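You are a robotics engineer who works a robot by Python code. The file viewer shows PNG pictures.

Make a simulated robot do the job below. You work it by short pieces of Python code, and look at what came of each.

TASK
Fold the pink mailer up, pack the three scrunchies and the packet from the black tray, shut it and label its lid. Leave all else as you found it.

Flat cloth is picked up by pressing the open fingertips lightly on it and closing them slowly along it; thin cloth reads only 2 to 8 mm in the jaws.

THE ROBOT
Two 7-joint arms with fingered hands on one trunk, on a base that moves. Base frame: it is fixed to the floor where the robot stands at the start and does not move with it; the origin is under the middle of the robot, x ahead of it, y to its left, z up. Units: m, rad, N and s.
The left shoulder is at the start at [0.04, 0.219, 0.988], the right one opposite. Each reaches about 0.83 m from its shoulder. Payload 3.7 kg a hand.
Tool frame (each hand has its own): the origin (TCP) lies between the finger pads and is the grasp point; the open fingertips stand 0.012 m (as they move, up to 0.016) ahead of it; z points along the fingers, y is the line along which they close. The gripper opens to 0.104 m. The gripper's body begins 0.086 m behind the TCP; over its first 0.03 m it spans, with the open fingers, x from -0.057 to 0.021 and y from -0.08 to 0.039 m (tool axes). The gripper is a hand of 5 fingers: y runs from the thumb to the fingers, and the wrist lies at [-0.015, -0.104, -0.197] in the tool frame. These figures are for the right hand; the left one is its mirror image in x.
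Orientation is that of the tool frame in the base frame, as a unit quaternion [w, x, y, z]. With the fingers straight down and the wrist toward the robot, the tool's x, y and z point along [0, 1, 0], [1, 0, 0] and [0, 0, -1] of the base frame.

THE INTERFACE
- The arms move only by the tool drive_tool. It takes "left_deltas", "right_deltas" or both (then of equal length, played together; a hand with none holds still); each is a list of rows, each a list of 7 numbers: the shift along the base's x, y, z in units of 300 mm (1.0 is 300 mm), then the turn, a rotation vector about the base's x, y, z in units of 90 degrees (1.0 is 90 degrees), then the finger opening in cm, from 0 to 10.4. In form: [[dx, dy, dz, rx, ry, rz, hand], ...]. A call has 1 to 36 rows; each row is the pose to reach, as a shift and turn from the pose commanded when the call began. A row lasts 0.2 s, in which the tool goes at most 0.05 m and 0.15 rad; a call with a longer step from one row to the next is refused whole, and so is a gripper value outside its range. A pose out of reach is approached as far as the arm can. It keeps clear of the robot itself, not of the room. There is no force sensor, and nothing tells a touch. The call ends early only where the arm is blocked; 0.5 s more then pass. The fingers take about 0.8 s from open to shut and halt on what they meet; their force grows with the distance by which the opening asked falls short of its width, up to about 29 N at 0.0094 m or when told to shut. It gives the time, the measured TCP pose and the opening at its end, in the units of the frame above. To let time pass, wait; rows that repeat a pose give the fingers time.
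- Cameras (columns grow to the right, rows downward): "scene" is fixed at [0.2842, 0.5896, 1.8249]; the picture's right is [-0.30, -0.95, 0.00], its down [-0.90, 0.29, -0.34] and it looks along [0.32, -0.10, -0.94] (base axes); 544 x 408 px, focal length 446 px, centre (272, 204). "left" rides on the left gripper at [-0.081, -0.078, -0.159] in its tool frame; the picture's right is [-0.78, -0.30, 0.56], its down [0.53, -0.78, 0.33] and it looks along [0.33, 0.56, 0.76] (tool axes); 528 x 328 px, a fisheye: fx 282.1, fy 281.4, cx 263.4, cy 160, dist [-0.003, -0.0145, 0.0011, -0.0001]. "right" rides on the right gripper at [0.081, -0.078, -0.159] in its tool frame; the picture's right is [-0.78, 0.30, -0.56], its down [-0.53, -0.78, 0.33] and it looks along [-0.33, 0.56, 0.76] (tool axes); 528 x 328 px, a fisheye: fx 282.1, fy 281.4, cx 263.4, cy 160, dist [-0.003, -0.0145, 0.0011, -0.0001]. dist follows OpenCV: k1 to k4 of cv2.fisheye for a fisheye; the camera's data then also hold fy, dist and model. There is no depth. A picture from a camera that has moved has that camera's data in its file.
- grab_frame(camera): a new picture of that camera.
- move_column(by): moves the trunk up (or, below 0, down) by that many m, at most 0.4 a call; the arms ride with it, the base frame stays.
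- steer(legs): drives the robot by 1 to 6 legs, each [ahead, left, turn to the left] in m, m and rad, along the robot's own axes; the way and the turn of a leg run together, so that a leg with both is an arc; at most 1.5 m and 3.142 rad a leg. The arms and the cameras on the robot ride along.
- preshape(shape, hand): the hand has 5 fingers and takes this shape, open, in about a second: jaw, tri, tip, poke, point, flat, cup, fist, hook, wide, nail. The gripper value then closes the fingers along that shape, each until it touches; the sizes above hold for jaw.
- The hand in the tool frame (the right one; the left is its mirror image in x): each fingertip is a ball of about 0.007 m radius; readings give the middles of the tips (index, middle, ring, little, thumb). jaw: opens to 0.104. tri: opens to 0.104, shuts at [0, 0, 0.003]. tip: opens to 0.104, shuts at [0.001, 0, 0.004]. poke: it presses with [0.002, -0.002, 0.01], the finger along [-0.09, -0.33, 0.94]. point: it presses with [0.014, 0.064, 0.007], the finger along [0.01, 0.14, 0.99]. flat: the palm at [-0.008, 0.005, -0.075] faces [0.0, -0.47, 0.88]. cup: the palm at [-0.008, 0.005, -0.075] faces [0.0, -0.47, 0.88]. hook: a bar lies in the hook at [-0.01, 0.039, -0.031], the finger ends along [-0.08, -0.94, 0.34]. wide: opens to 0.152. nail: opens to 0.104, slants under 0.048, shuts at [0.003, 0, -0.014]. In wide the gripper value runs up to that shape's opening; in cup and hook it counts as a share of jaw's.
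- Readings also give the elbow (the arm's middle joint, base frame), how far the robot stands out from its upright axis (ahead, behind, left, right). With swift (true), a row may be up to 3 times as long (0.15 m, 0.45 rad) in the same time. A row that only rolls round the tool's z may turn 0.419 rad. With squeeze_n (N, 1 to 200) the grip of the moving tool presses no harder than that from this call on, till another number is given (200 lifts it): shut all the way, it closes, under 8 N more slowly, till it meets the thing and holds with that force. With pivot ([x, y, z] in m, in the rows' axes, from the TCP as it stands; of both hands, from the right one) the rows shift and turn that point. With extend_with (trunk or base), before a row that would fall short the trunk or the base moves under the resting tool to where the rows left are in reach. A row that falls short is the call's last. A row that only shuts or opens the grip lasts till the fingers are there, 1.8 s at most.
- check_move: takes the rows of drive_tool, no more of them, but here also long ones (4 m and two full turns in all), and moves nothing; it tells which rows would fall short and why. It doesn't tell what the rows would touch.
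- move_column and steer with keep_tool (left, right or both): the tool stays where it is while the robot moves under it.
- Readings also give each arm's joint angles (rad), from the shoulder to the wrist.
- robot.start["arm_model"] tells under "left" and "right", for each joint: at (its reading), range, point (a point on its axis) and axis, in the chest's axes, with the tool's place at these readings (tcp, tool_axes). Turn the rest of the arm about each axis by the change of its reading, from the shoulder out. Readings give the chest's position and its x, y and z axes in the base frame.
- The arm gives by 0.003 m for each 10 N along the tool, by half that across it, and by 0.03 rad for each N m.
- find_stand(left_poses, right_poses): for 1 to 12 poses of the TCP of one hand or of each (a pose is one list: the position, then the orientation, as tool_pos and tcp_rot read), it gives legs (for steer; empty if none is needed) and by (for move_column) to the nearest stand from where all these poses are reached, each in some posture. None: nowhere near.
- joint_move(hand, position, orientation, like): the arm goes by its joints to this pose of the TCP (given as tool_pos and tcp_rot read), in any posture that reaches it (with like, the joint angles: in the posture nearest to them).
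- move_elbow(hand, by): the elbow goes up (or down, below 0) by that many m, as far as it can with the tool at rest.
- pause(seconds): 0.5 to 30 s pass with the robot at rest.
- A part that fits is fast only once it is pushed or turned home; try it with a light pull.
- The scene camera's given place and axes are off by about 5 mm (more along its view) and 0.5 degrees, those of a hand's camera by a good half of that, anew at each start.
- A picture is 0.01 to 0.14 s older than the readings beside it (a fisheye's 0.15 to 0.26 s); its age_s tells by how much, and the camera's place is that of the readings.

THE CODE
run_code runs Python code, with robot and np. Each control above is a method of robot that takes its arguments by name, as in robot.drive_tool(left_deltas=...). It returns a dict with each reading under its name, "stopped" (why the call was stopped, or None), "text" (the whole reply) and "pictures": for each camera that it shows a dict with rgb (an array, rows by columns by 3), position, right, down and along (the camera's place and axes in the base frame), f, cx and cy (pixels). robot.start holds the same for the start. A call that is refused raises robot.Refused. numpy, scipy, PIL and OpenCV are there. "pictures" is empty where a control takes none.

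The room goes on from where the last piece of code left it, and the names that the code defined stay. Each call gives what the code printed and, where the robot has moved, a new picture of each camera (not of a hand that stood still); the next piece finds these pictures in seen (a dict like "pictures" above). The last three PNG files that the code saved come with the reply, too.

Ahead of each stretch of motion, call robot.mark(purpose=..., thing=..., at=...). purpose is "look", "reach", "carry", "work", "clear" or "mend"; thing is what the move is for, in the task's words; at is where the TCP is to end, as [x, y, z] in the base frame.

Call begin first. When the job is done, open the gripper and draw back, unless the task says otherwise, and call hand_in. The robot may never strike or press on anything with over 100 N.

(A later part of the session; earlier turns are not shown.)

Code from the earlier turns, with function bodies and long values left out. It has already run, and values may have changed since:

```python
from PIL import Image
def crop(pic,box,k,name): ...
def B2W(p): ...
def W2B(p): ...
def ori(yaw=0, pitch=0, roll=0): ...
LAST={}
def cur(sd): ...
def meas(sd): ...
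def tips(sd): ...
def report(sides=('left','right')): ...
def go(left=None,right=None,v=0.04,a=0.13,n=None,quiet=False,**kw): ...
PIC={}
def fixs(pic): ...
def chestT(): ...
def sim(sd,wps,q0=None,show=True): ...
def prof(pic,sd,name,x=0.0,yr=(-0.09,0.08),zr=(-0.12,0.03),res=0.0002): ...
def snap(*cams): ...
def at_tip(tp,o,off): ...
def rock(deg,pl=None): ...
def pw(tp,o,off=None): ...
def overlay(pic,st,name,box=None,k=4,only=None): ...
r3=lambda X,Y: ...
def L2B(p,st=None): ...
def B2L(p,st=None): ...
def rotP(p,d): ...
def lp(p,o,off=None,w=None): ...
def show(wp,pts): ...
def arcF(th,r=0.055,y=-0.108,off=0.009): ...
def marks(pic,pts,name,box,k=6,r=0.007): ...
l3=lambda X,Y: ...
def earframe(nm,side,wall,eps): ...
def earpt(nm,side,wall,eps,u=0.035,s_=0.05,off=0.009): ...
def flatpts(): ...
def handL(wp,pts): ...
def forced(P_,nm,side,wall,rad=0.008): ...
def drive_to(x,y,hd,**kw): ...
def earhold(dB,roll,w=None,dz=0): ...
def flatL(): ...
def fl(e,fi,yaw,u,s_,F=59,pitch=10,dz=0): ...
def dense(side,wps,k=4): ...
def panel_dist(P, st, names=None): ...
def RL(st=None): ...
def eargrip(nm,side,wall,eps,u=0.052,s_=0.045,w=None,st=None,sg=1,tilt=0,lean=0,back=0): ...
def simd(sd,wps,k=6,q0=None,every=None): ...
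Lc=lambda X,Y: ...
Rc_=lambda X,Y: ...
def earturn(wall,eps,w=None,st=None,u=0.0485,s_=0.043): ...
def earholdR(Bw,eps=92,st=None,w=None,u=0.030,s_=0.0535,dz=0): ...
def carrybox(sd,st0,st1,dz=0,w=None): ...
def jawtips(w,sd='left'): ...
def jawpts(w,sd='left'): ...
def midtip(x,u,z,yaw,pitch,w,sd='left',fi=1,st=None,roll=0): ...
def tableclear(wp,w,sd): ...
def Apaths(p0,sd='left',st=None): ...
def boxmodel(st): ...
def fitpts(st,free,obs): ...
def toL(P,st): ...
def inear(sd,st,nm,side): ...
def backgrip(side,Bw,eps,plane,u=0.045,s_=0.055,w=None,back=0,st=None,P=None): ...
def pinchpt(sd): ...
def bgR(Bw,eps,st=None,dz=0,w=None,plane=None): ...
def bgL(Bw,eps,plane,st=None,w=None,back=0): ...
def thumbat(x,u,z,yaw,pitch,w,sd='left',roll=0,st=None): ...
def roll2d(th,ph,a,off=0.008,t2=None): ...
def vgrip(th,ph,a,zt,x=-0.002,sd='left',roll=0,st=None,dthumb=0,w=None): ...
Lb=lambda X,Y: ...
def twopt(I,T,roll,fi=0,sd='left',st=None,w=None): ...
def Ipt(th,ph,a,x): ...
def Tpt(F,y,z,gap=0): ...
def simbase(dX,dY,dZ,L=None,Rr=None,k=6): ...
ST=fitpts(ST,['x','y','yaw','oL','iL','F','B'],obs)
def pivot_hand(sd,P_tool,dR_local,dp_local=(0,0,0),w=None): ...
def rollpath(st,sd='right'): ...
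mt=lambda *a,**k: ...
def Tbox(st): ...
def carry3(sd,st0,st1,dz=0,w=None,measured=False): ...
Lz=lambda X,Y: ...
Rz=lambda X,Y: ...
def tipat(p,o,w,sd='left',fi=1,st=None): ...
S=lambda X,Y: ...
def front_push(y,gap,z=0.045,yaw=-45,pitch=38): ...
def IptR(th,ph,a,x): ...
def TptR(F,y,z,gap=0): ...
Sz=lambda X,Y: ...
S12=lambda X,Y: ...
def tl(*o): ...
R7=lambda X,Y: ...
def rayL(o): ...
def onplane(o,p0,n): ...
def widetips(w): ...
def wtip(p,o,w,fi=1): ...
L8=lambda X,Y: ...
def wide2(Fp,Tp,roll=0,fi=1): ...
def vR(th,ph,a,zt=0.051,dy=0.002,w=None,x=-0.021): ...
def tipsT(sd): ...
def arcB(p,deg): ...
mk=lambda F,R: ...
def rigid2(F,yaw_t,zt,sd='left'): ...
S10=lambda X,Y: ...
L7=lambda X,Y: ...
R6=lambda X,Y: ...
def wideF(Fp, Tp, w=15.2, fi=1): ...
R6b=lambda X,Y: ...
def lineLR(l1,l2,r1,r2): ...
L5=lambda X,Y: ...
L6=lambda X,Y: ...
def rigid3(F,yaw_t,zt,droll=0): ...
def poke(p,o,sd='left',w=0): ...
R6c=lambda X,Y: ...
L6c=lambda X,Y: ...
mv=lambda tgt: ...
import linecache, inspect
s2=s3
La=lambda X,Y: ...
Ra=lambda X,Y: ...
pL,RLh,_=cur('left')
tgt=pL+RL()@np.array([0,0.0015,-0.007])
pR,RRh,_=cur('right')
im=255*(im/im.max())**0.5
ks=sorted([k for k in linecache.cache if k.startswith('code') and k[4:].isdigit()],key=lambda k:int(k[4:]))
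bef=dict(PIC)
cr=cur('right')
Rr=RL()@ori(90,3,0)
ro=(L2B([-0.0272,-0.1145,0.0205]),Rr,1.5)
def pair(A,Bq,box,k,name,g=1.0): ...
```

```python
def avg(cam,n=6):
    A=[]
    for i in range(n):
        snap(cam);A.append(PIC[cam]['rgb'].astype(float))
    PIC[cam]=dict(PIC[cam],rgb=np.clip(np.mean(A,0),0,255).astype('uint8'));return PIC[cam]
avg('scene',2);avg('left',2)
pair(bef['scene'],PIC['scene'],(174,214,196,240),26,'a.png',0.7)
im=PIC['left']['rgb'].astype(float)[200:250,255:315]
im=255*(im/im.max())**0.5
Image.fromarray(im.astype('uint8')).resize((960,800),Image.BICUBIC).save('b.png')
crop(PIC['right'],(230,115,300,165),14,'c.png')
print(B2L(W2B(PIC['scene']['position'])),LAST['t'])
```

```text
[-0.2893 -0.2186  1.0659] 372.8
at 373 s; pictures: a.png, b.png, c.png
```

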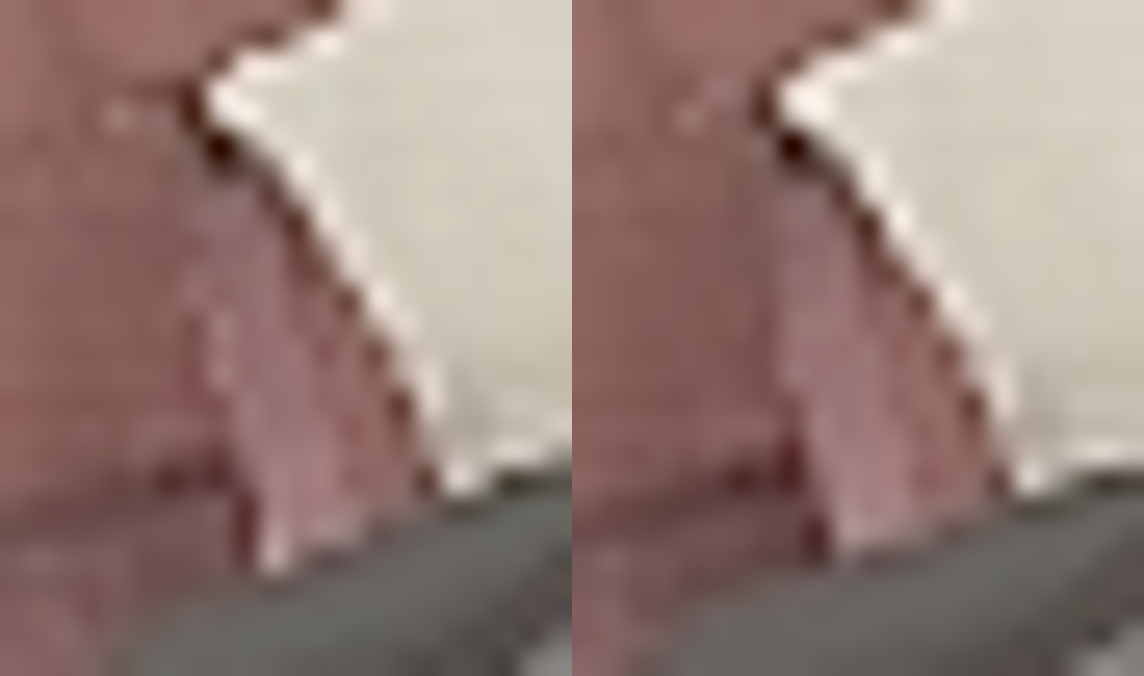

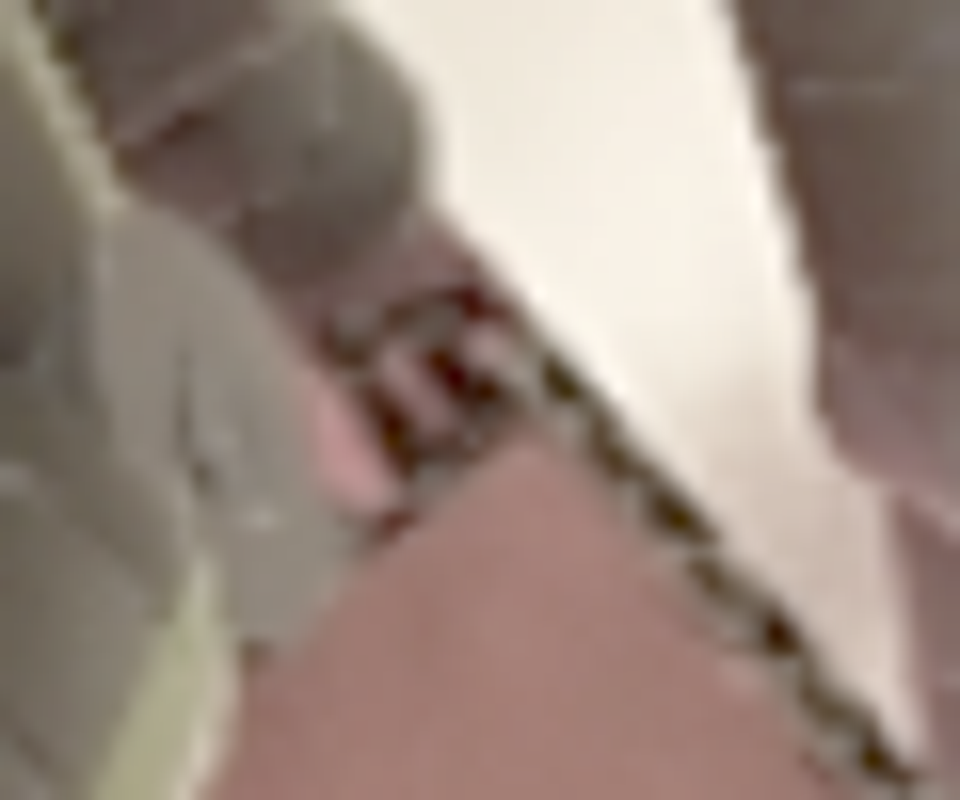

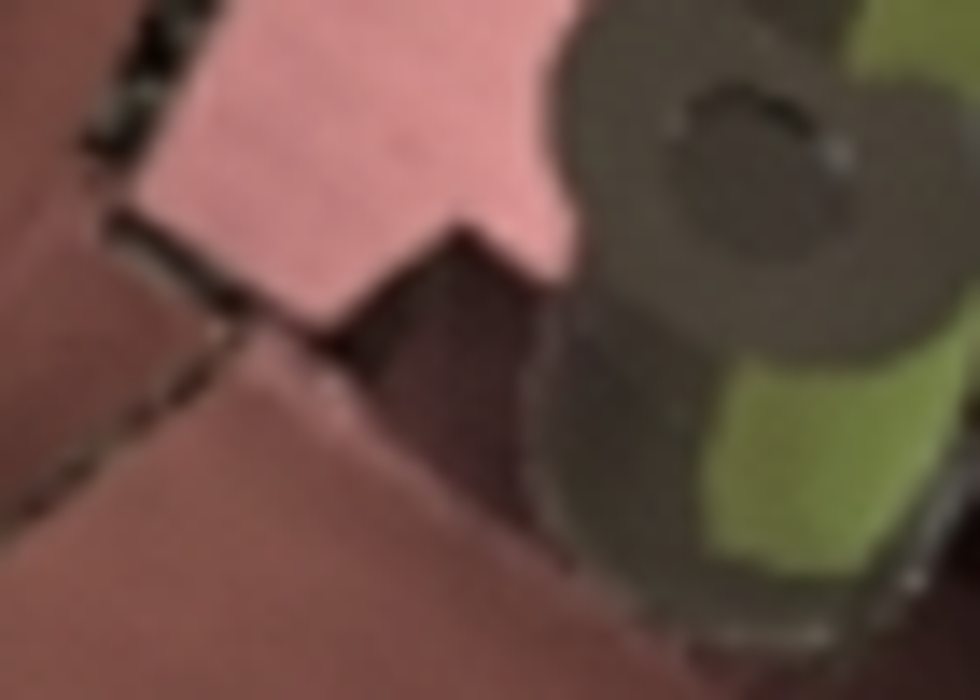

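```python
Ra=lambda X,Y:(PIC['right'],230+X/14-0.5,115+Y/14-0.5)
print('inner',tl(Ra(462,218),La(330,340)))
print('outer spine',tl(Ra(345,350),La(470,280)))
print('outer wall top',tl(Ra(250,335),La(520,325)))
print('F top corner',tl(Ra(100,195),La(530,440)))
# same points seen by the right camera only, on the plane of the spine's end
for nm,o in [('inner now',Ra(462,218)),('outer now',Ra(345,350)),('wall now',Ra(250,335))]:
    a,d=rayL(o);print(nm,(a+d*(-0.0735-a[0])/d[0]).round(4))
print([t.round(4) for t in (B2L(tips('left')[0]),)])
pair(bef['left'],PIC['left'],(235,190,375,310),5,'a.png',0.5)
```

```text
inner (array([-0.0735, -0.1143,  0.083 ]), array([0.0012, 0.0012]))
outer spine (array([-0.0749, -0.1205,  0.0815]), array([0.001, 0.001]))
outer wall top (array([-0.0775, -0.1208,  0.0796]), array([0.0011, 0.0011]))
F top corner (array([-0.0836, -0.1181,  0.078 ]), array([0.0011, 0.0011]))
inner now [-0.0735 -0.1143  0.0847]
outer now [-0.0735 -0.1171  0.0792]
wall now [-0.0735 -0.1104  0.0694]
[array([-0.0638, -0.1171,  0.0857])]
at 373 s; pictures: a.png
```

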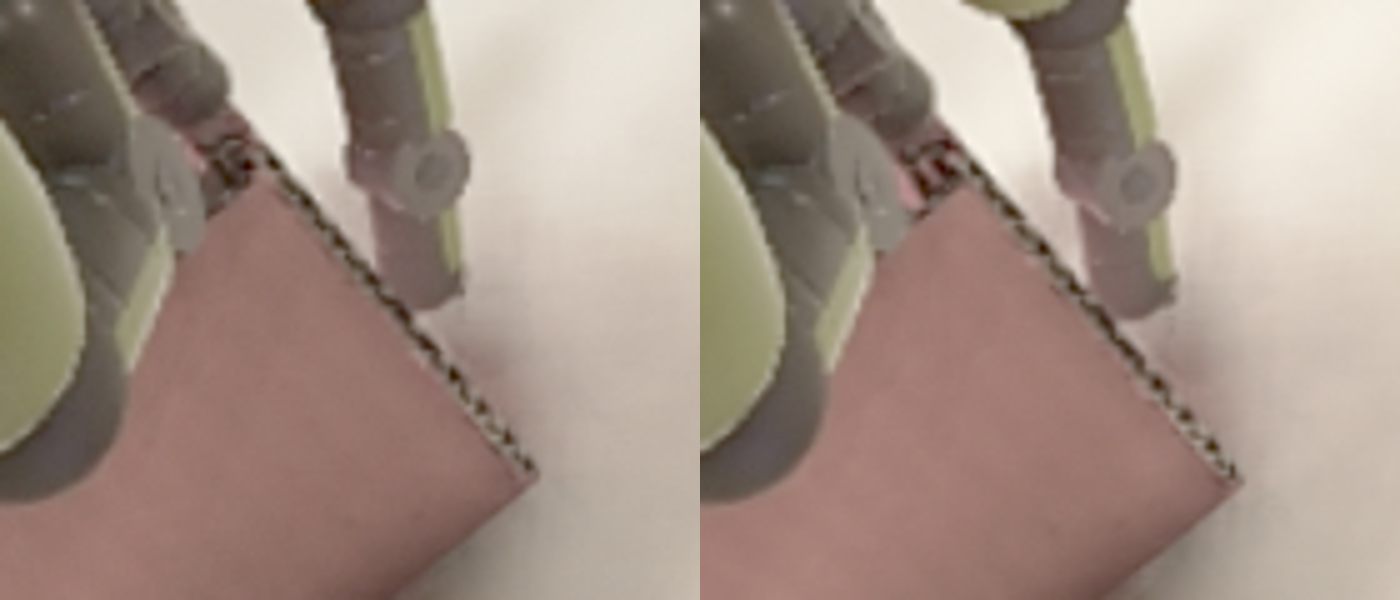

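```python
bef=dict(PIC)
ro=(L2B([-0.0272,-0.1065,0.0235]),Rr,3.0)
robot.mark(purpose='work',thing='right inner wall of the pink mailer: check that its tabs hold',at=list(map(float,B2W(ro[0]))))
r=go(right=[ro,ro],n=[4,1],squeeze_n=5)
print(B2L(tips('left'))[0].round(4),B2L(tips('right'))[[0,1,2,4]].round(4).tolist());report(('left',))
snap('scene','left','right')
pair(bef['scene'],PIC['scene'],(160,205,220,300),10,'a.png',0.7)
pair(bef['left'],PIC['left'],(255,195,305,250),12,'b.png',0.5)
crop(PIC['right'],(170,60,350,200),6,'c.png')
```

```text
>> right joints allow a turn about the tool's z of: [1.396, -0.175]
t 374.2 stopped None
right p [-0.0899 -0.06    0.0233] err [-0.0007  0.0004 -0.0002] rot err [0.1 0.2 0.2] w 0.0319 q [ 1.18  0.26 -1.04  0.74  1.65 -1.23 -1.18] elbow [-0.37 -0.27  0.23]
[-0.0639 -0.117   0.0856] [[-0.0336, -0.0838, 0.0205], [-0.017, -0.0843, 0.0199], [-0.0002, -0.0843, 0.0234], [-0.0273, -0.1295, 0.0189]]
t 374.2 stopped None
left p [-0.1281 -0.062   0.087 ] err [-0.0015 -0.0017  0.0106] rot err [-0.7 -0.9 -0.4] w 0.0001 q [ 0.62  0.23 -0.93  1.67 -0.12 -0.61  0.74] elbow [-0.47  0.29  0.09]
at 375 s; pictures: scene, right, a.png, b.png, c.png
```

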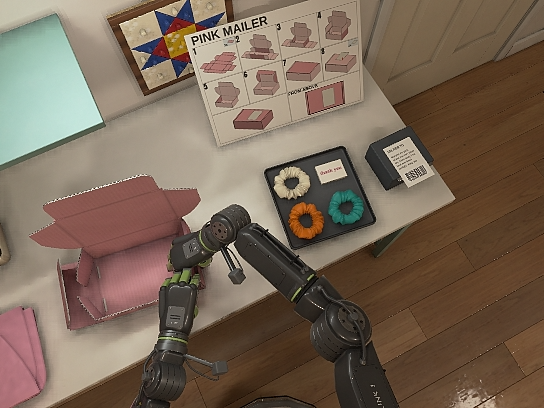

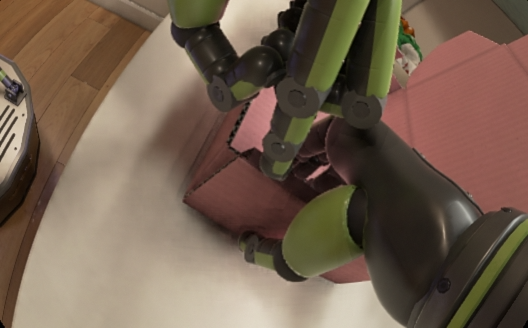

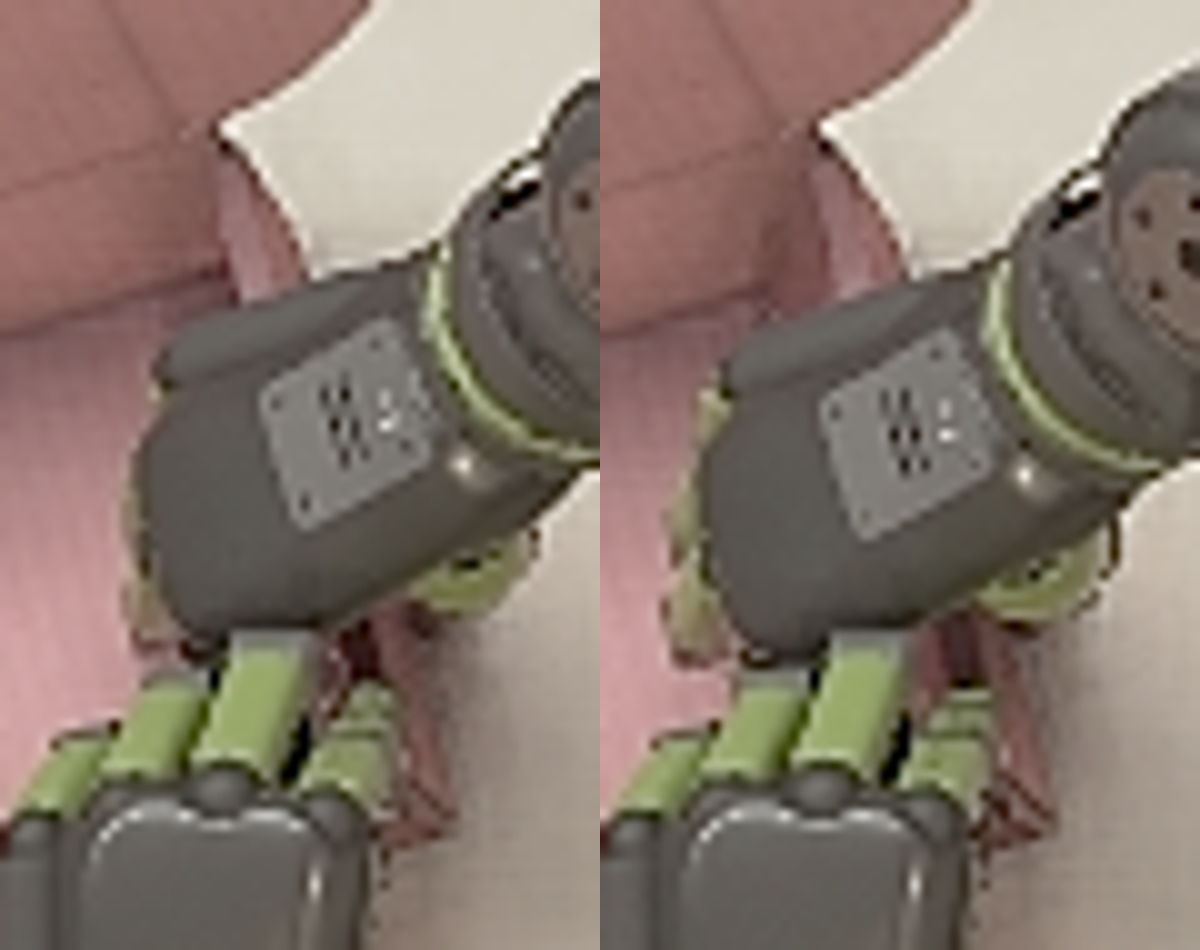

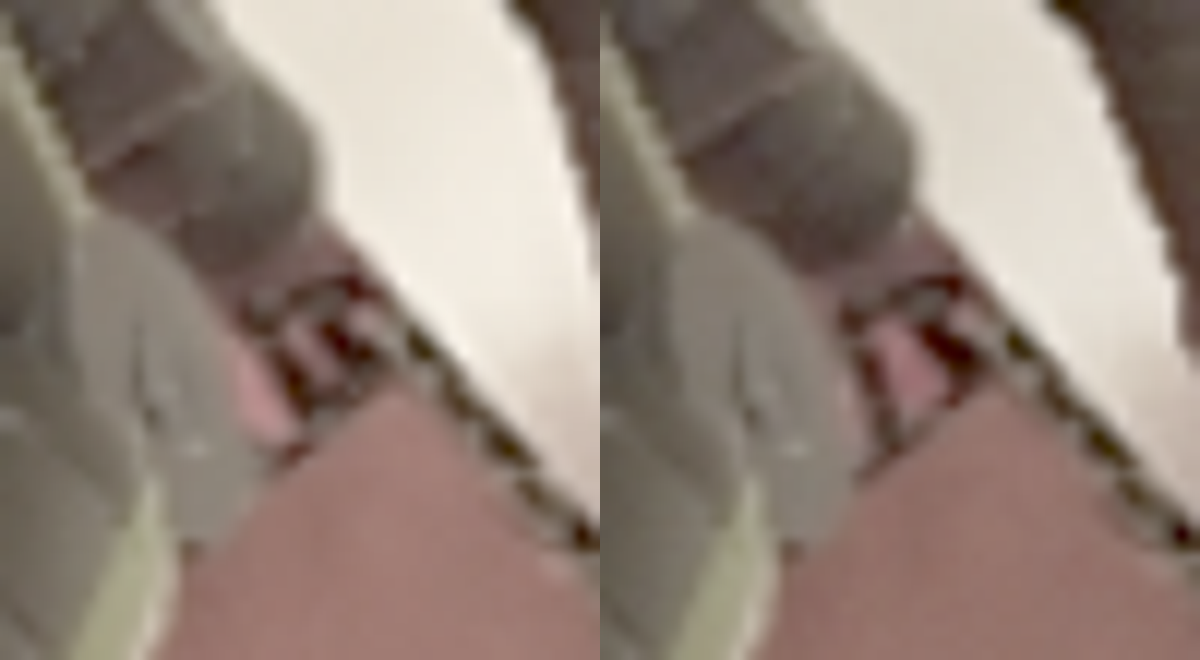

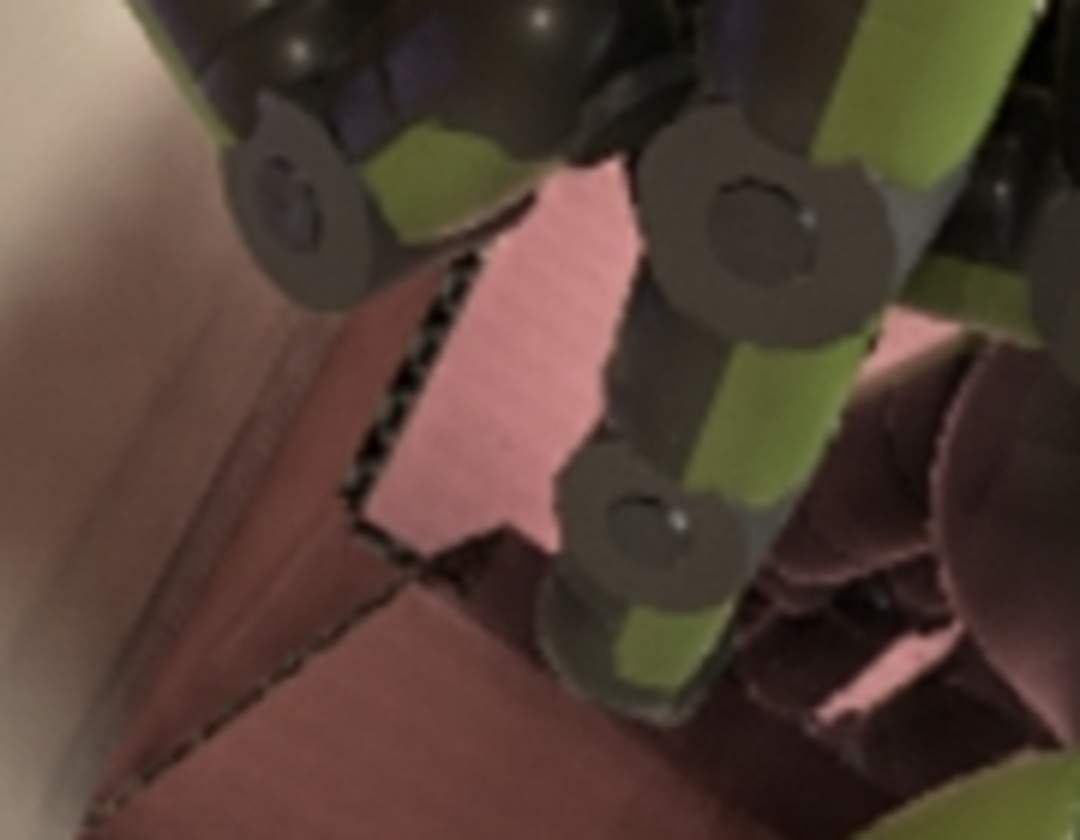

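```python
rc=(L2B([-0.0272,-0.1185,0.0205]),Rr,0.5)
c=cur('left');t0=B2L(tips('left'))[0];e=RL().T@(meas('left')[0]-c[0]);tc=t0-e;print('commanded tip',tc.round(4))
mv=lambda tgt:(c[0]+RL()@(np.array(tgt)-tc),c[1],0)
robot.mark(purpose='mend',thing='right inner wall of the pink mailer: shut it and press its top at the inner edge',at=list(map(float,B2W(mv((-0.061,-0.1105,0.075))[0]))))
r=go(right=[rc,rc],n=[5,2],squeeze_n=6)
print(B2L(tips('right'))[[0,1,2,4]].round(4).tolist())
r=go(left=[mv((-0.063,-0.1165,0.0875)),mv((-0.062,-0.114,0.0925)),mv((-0.062,-0.1115,0.091)),mv((-0.062,-0.1115,0.084))],n=[2,1,1,2])
print(B2L(tips('left'))[0].round(4),B2L(tips('right'))[[0,1,2,4]].round(4).tolist())
snap('scene','left','right')
def look3(l=(235,190,335,270),r=(170,60,350,200)):
    crop(PIC['scene'],(20,170,320,388),4,'a.png')
    im=PIC['left']['rgb'].astype(float)[l[1]:l[3],l[0]:l[2]];im=255*(im/255)**0.55
    Image.fromarray(im.astype('uint8')).resize(((l[2]-l[0])*10,(l[3]-l[1])*10),Image.BICUBIC).save('b.png')
    crop(PIC['right'],r,6,'c.png')
look3()
```

```text
commanded tip [-0.0627 -0.1151  0.075 ]
>> right joints allow a turn about the tool's z of: [1.571, -0.175]
t 376.4 stopped None
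right p [-0.0916 -0.0701  0.0212] err [-0.0006  0.0022  0.0007] rot err [0.1 0.2 0.2] w 0.0164 q [ 1.16  0.29 -1.03  0.75  1.65 -1.24 -1.19] elbow [-0.37 -0.27  0.23]
[[-0.0342, -0.1037, 0.0186], [-0.0172, -0.1017, 0.0187], [-0.001, -0.1045, 0.0219], [-0.0278, -0.1272, 0.0194]]
>> left joints allow a turn about the tool's z of: [3.665, -0.698]
t 378.1 stopped None
left p [-0.1273 -0.0547  0.088 ] err [-0.0018  0.0022  0.0026] rot err [-0.2 -0.2 -0.2] w 0.0001 q [ 0.63  0.25 -0.92  1.68 -0.09 -0.63  0.73] elbow [-0.47  0.3   0.1 ]
[-0.0656 -0.1095  0.0846] [[-0.0336, -0.1052, 0.017], [-0.0169, -0.1043, 0.0174], [-0.0012, -0.1039, 0.0218], [-0.0279, -0.1257, 0.0185]]
at 378 s; pictures: scene, right, left, a.png, b.png, c.png
```

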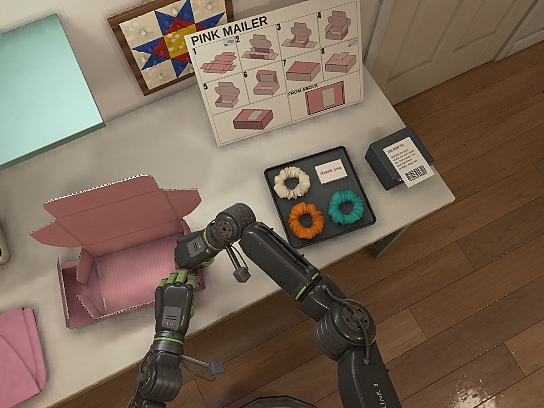

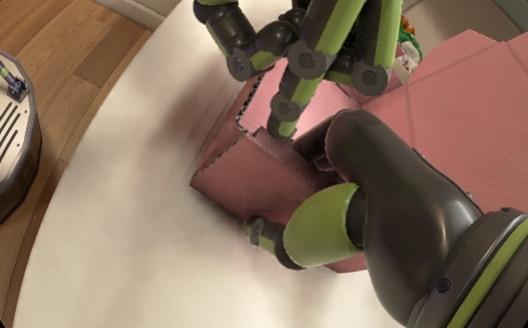

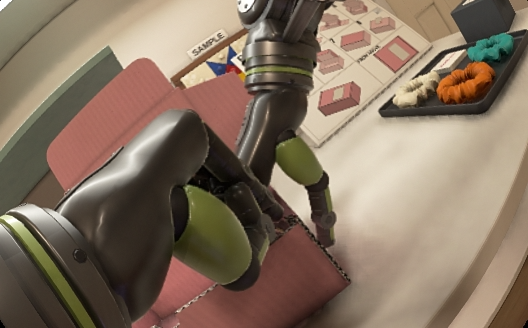

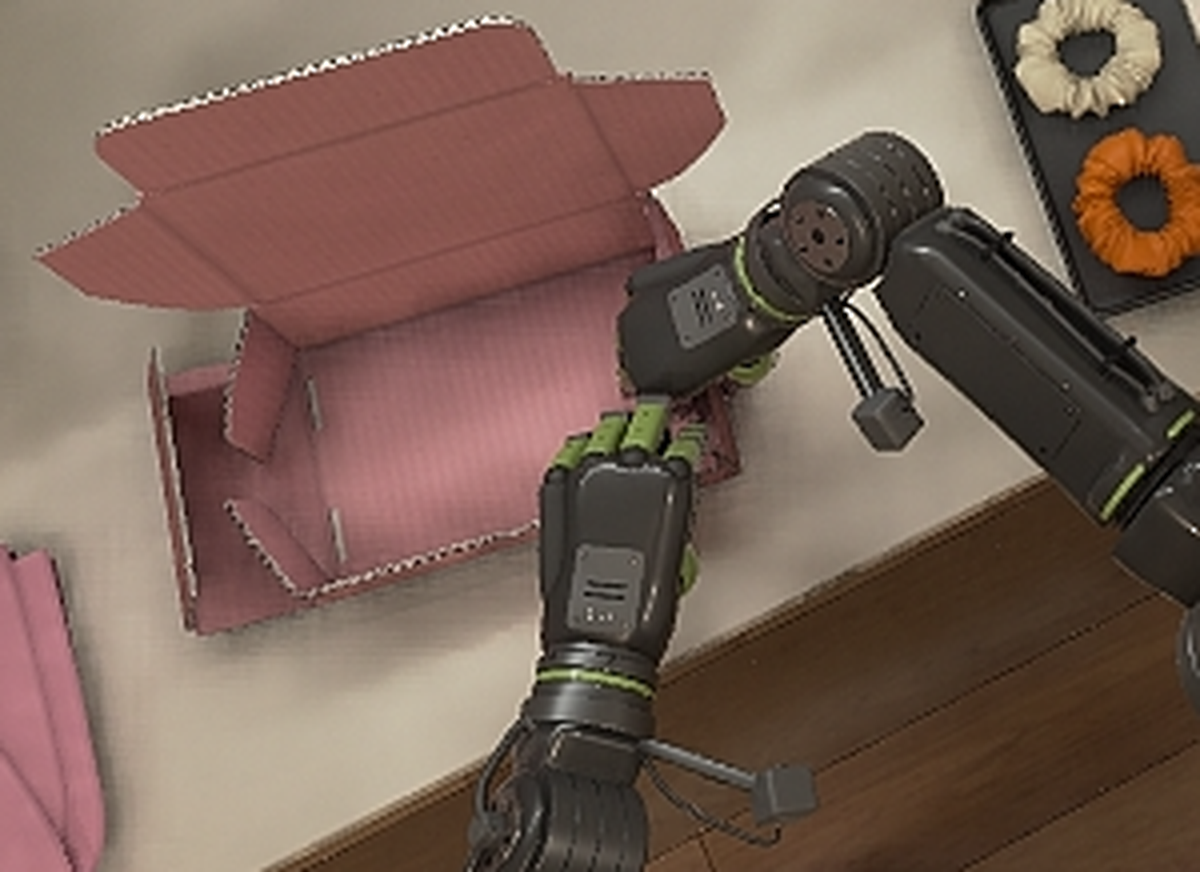

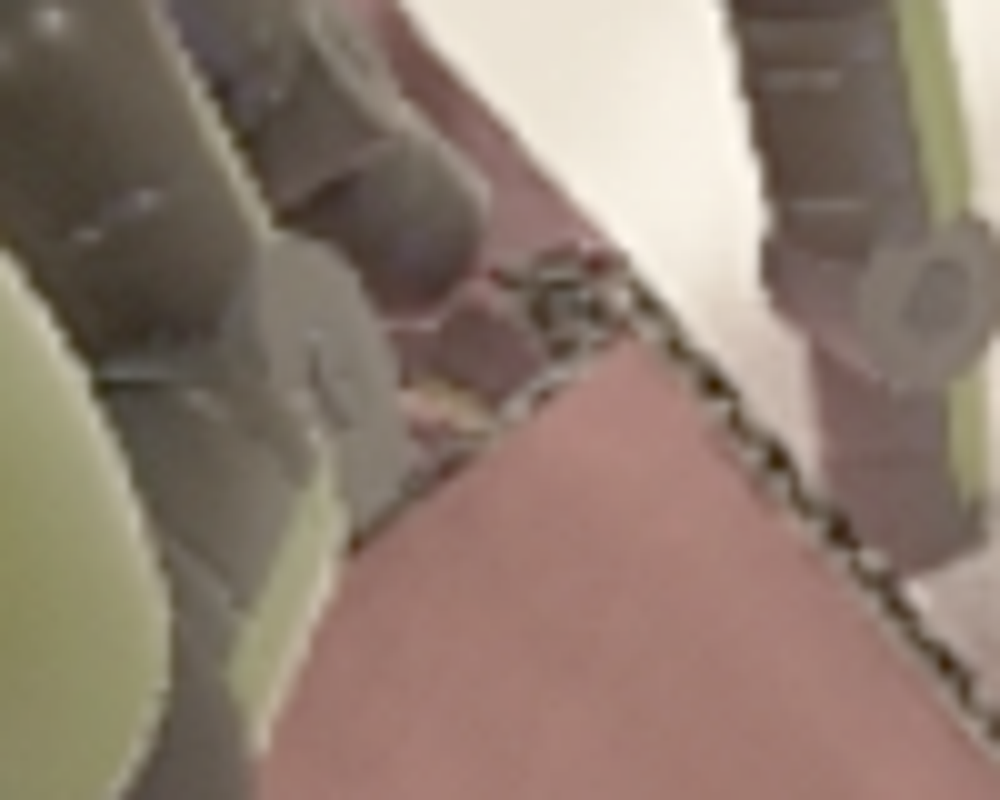

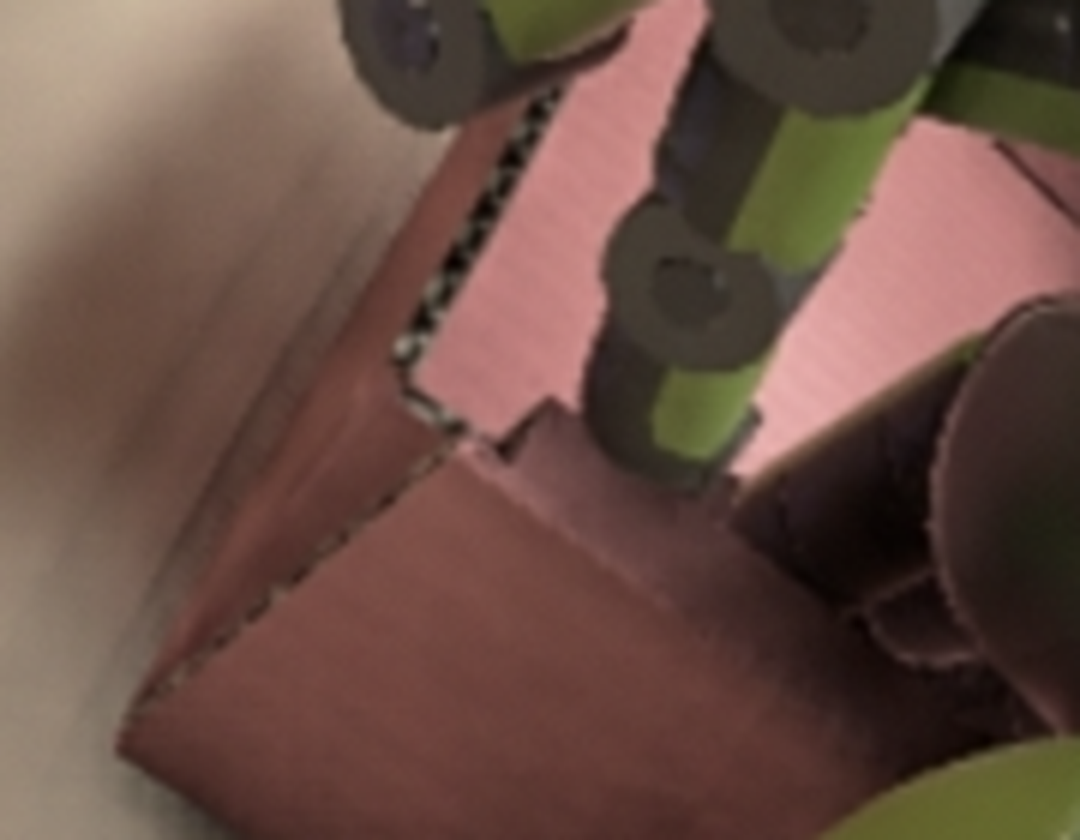

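```python
Lb=lambda X,Y,l=(235,190):(PIC['left'],l[0]+X/10-0.5,l[1]+Y/10-0.5)
obs=[S(141,197)+('lid',2),S(560,76)+('lid',3),S(250,308)+('B',2),S(740,473)+('base',0),S(301,347)+('base',2),S(299,596)+('F',2),R6c(118,750)+('base',0),(PIC['left'],351,284)+('base',0),R6c(462,443)+('oR',3)]
s3=fitpts(dict(s2),['x','y','yaw','B','F','lid','oR'],obs)
ST.update({k:s3[k] for k in ('x','y','yaw','B','F','lid')}); s2=s3
print(B2L(tips('left'))[0].round(4),B2L(tips('right'))[[0,1,2,4]].round(4).tolist(),LAST['right_width'])
print('inner',tl(R6c(552,398),Lb(492,275)))
print('outer spine',tl(R6c(503,455),Lb(580,245)))
print('outer wall top',tl(R6c(462,443),Lb(625,265)))
print('F top',tl(R6c(400,385),Lb(635,340)))
```

```text
{'x': -0.0451, 'y': 0.0404, 'yaw': -9.1161, 'B': 83.7185, 'F': 85.3403, 'lid': 0.1321, 'oR': 89.9441} res [ 0.1  0.2  2.1 -0.6  0.3 -0.   0.9 -0.1 -0.6  1.2  0.8 -0.2 -0.7 -1.5 -3.7 -3.6  0.1  0. ]
[-0.0659 -0.1103  0.0846] [[-0.034, -0.1054, 0.017], [-0.0173, -0.1042, 0.0174], [-0.0016, -0.1035, 0.0218], [-0.028, -0.1258, 0.0185]] 0.0103
inner (array([-0.0724, -0.1128,  0.0809]), array([0.0013, 0.0013]))
outer spine (array([-0.0734, -0.1188,  0.0787]), array([0.0011, 0.0011]))
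outer wall top (array([-0.0768, -0.1199,  0.0774]), array([0.0017, 0.0017]))
F top (array([-0.083 , -0.1171,  0.0756]), array([0.0017, 0.0017]))
at 378 s; pictures: none, as the robot has not moved
```

```python
bef=dict(PIC)
c=cur('left')
w1=(c[0]+RL()@[0.003,-0.0015,-0.005],c[1],0);w2=(c[0]+RL()@[0.005,-0.002,-0.011],c[1],0)
robot.mark(purpose='work',thing='top of the right inner wall of the pink mailer: press it down',at=list(map(float,B2W(w2[0]))))
r=go(left=[w1,w2],n=[2,3])
print(B2L(tips('left'))[0].round(4),B2L(tips('right'))[[0,1,2,4]].round(4).tolist());report(('right',))
snap('scene','left','right')
look3()
```

```text
>> left joints allow a turn about the tool's z of: [3.665, -0.524]
t 379.6 stopped None
left p [-0.1246 -0.0596  0.0828] err [-0.0038  0.      0.0084] rot err [-0.7 -0.8 -0.3] w 0.0001 q [ 0.62  0.23 -0.92  1.64 -0.12 -0.58  0.74] elbow [-0.47  0.29  0.09]
[-0.0539 -0.1164  0.0848] [[-0.0342, -0.1069, 0.0179], [-0.0176, -0.1048, 0.0175], [-0.0019, -0.104, 0.0221], [-0.0283, -0.1281, 0.0188]]
t 379.6 stopped None
right p [-0.0916 -0.0705  0.0211] err [-0.0007  0.0018  0.0006] rot err [0.1 0.2 0.2] w 0.0102 q [ 1.17  0.29 -1.03  0.74  1.65 -1.24 -1.2 ] elbow [-0.37 -0.28  0.23]
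at 380 s; pictures: scene, left, a.png, b.png, c.png
```

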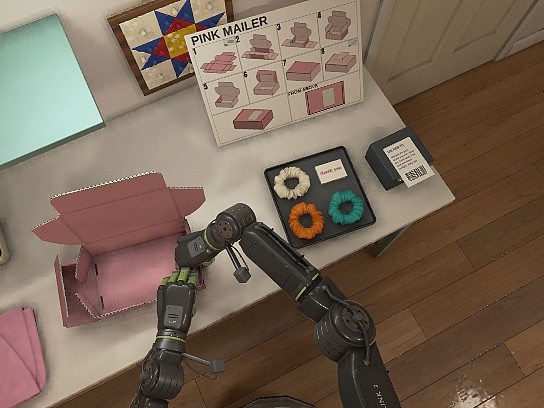

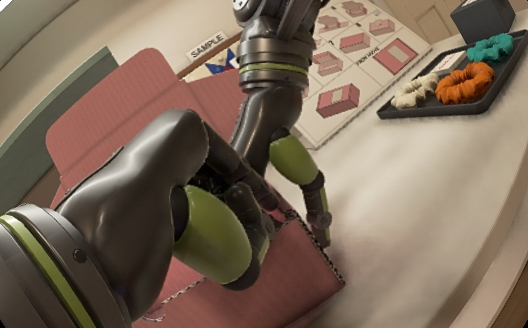

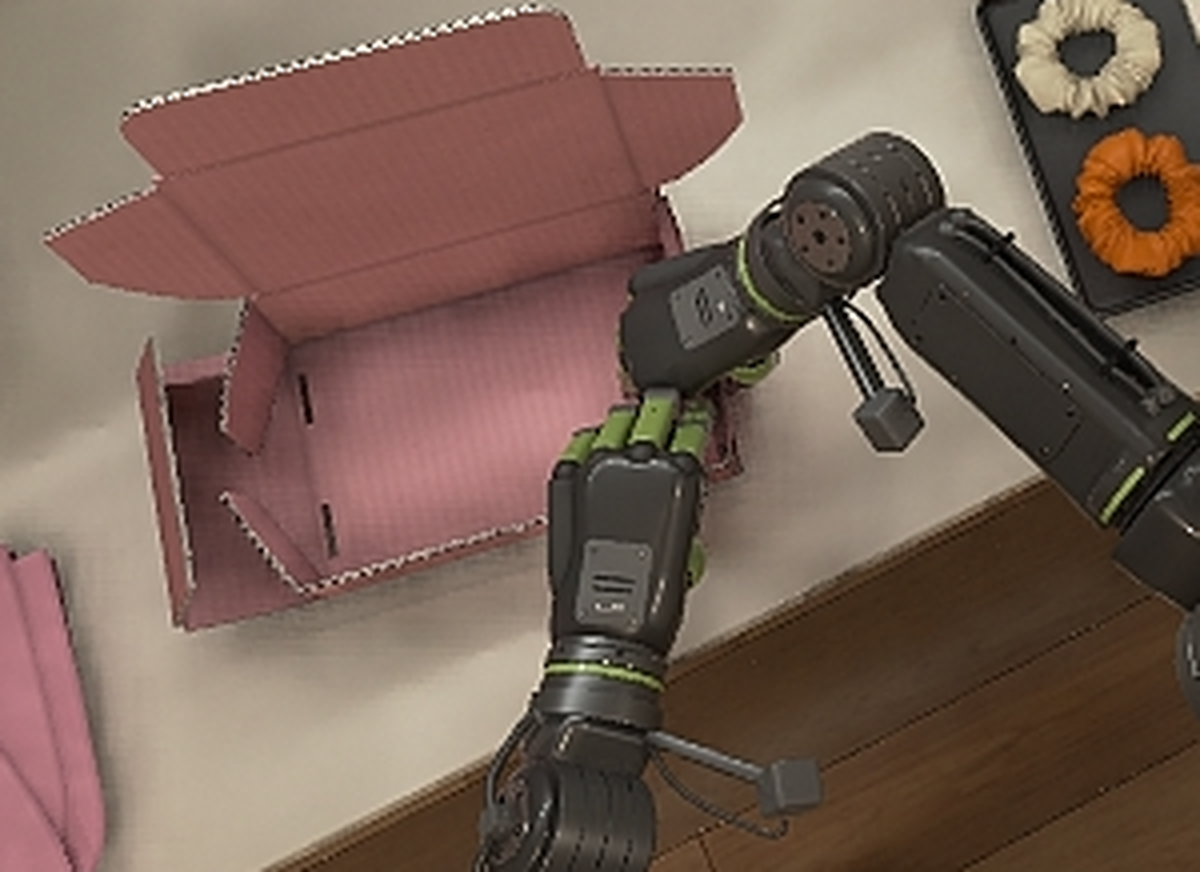

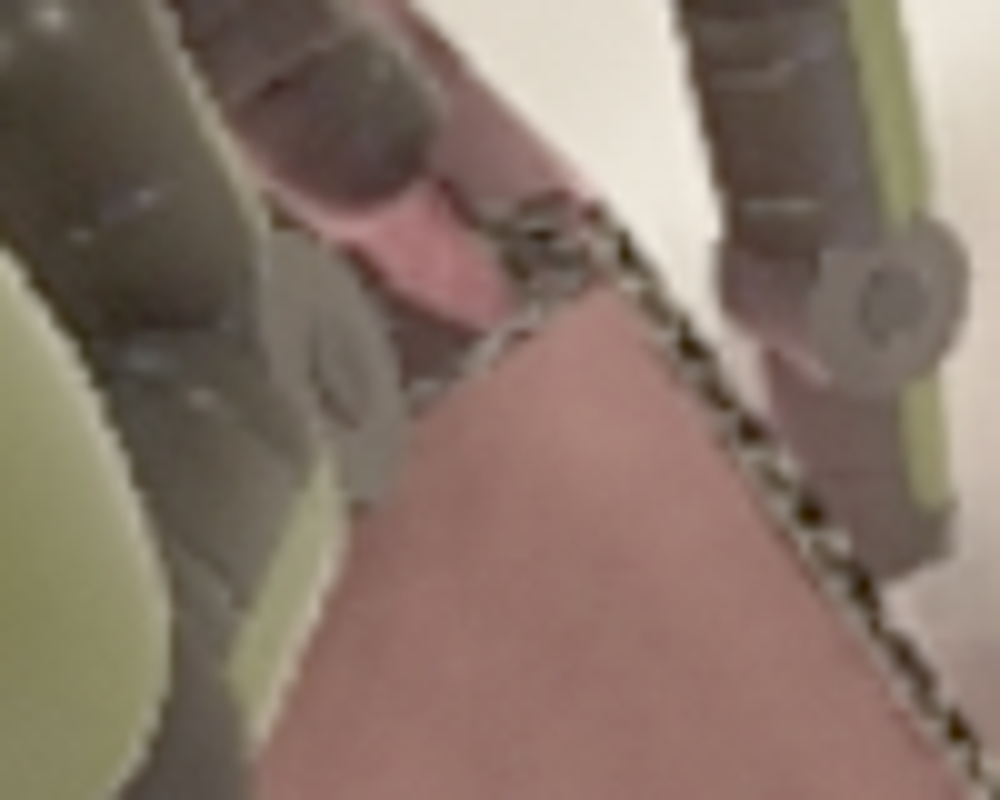

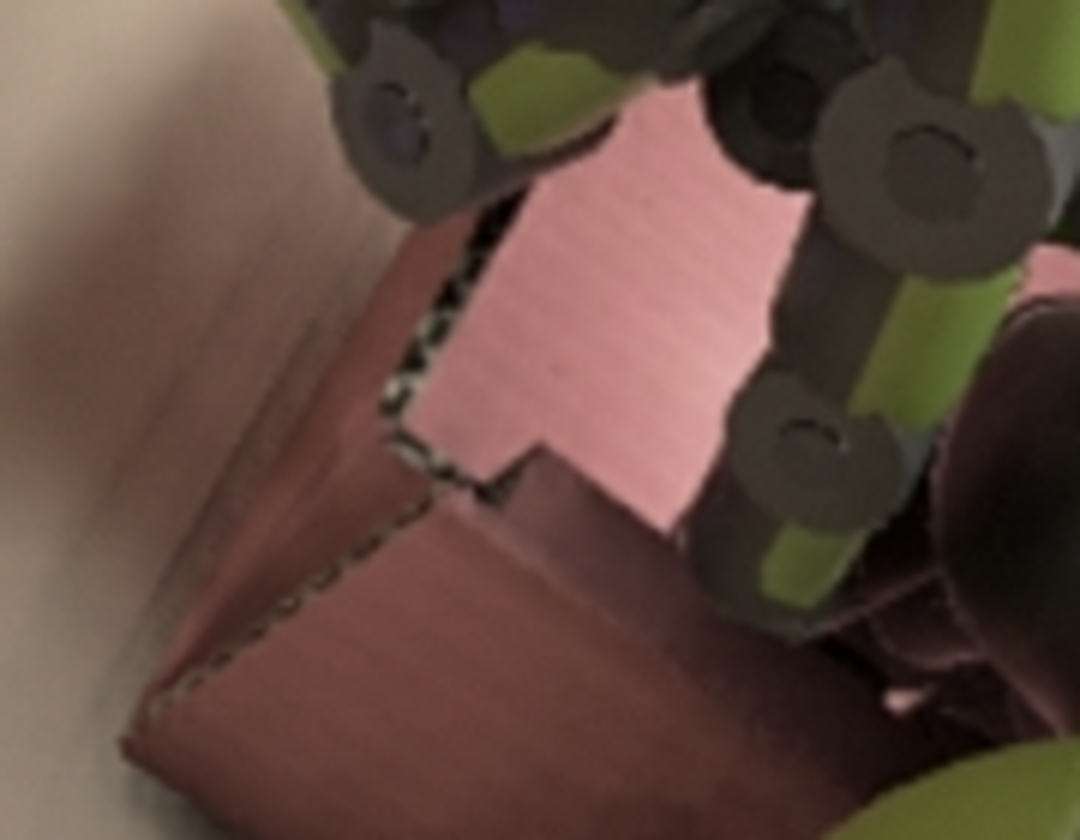

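```python
c=cur('left')
w2=(c[0]+RL()@[-0.001,0.0052,-0.001],c[1],0)
r=go(left=[w2],n=[4])
print(B2L(tips('left'))[0].round(4),B2L(tips('right'))[[0,1,2,4]].round(4).tolist());report(('right',))
snap('scene','left','right')
look3()
```

```text
>> left joints allow a turn about the tool's z of: [3.84, -0.524]
t 380.9 stopped None
left p [-0.1217 -0.0538  0.0838] err [-0.0007  0.0005  0.0104] rot err [-0.6 -0.9 -0.2] w 0.0001 q [ 0.61  0.24 -0.91  1.65 -0.12 -0.58  0.73] elbow [-0.47  0.3   0.09]
[-0.054  -0.1104  0.0842] [[-0.034, -0.106, 0.0179], [-0.0174, -0.1039, 0.0175], [-0.0017, -0.1031, 0.0221], [-0.0285, -0.1264, 0.0183]]
t 380.9 stopped None
right p [-0.0913 -0.0696  0.0211] err [-0.0004  0.0027  0.0006] rot err [0.1 0.2 0.2] w 0.0098 q [ 1.17  0.29 -1.03  0.75  1.65 -1.24 -1.19] elbow [-0.37 -0.28  0.23]
at 381 s; pictures: scene, left, a.png, b.png, c.png
```

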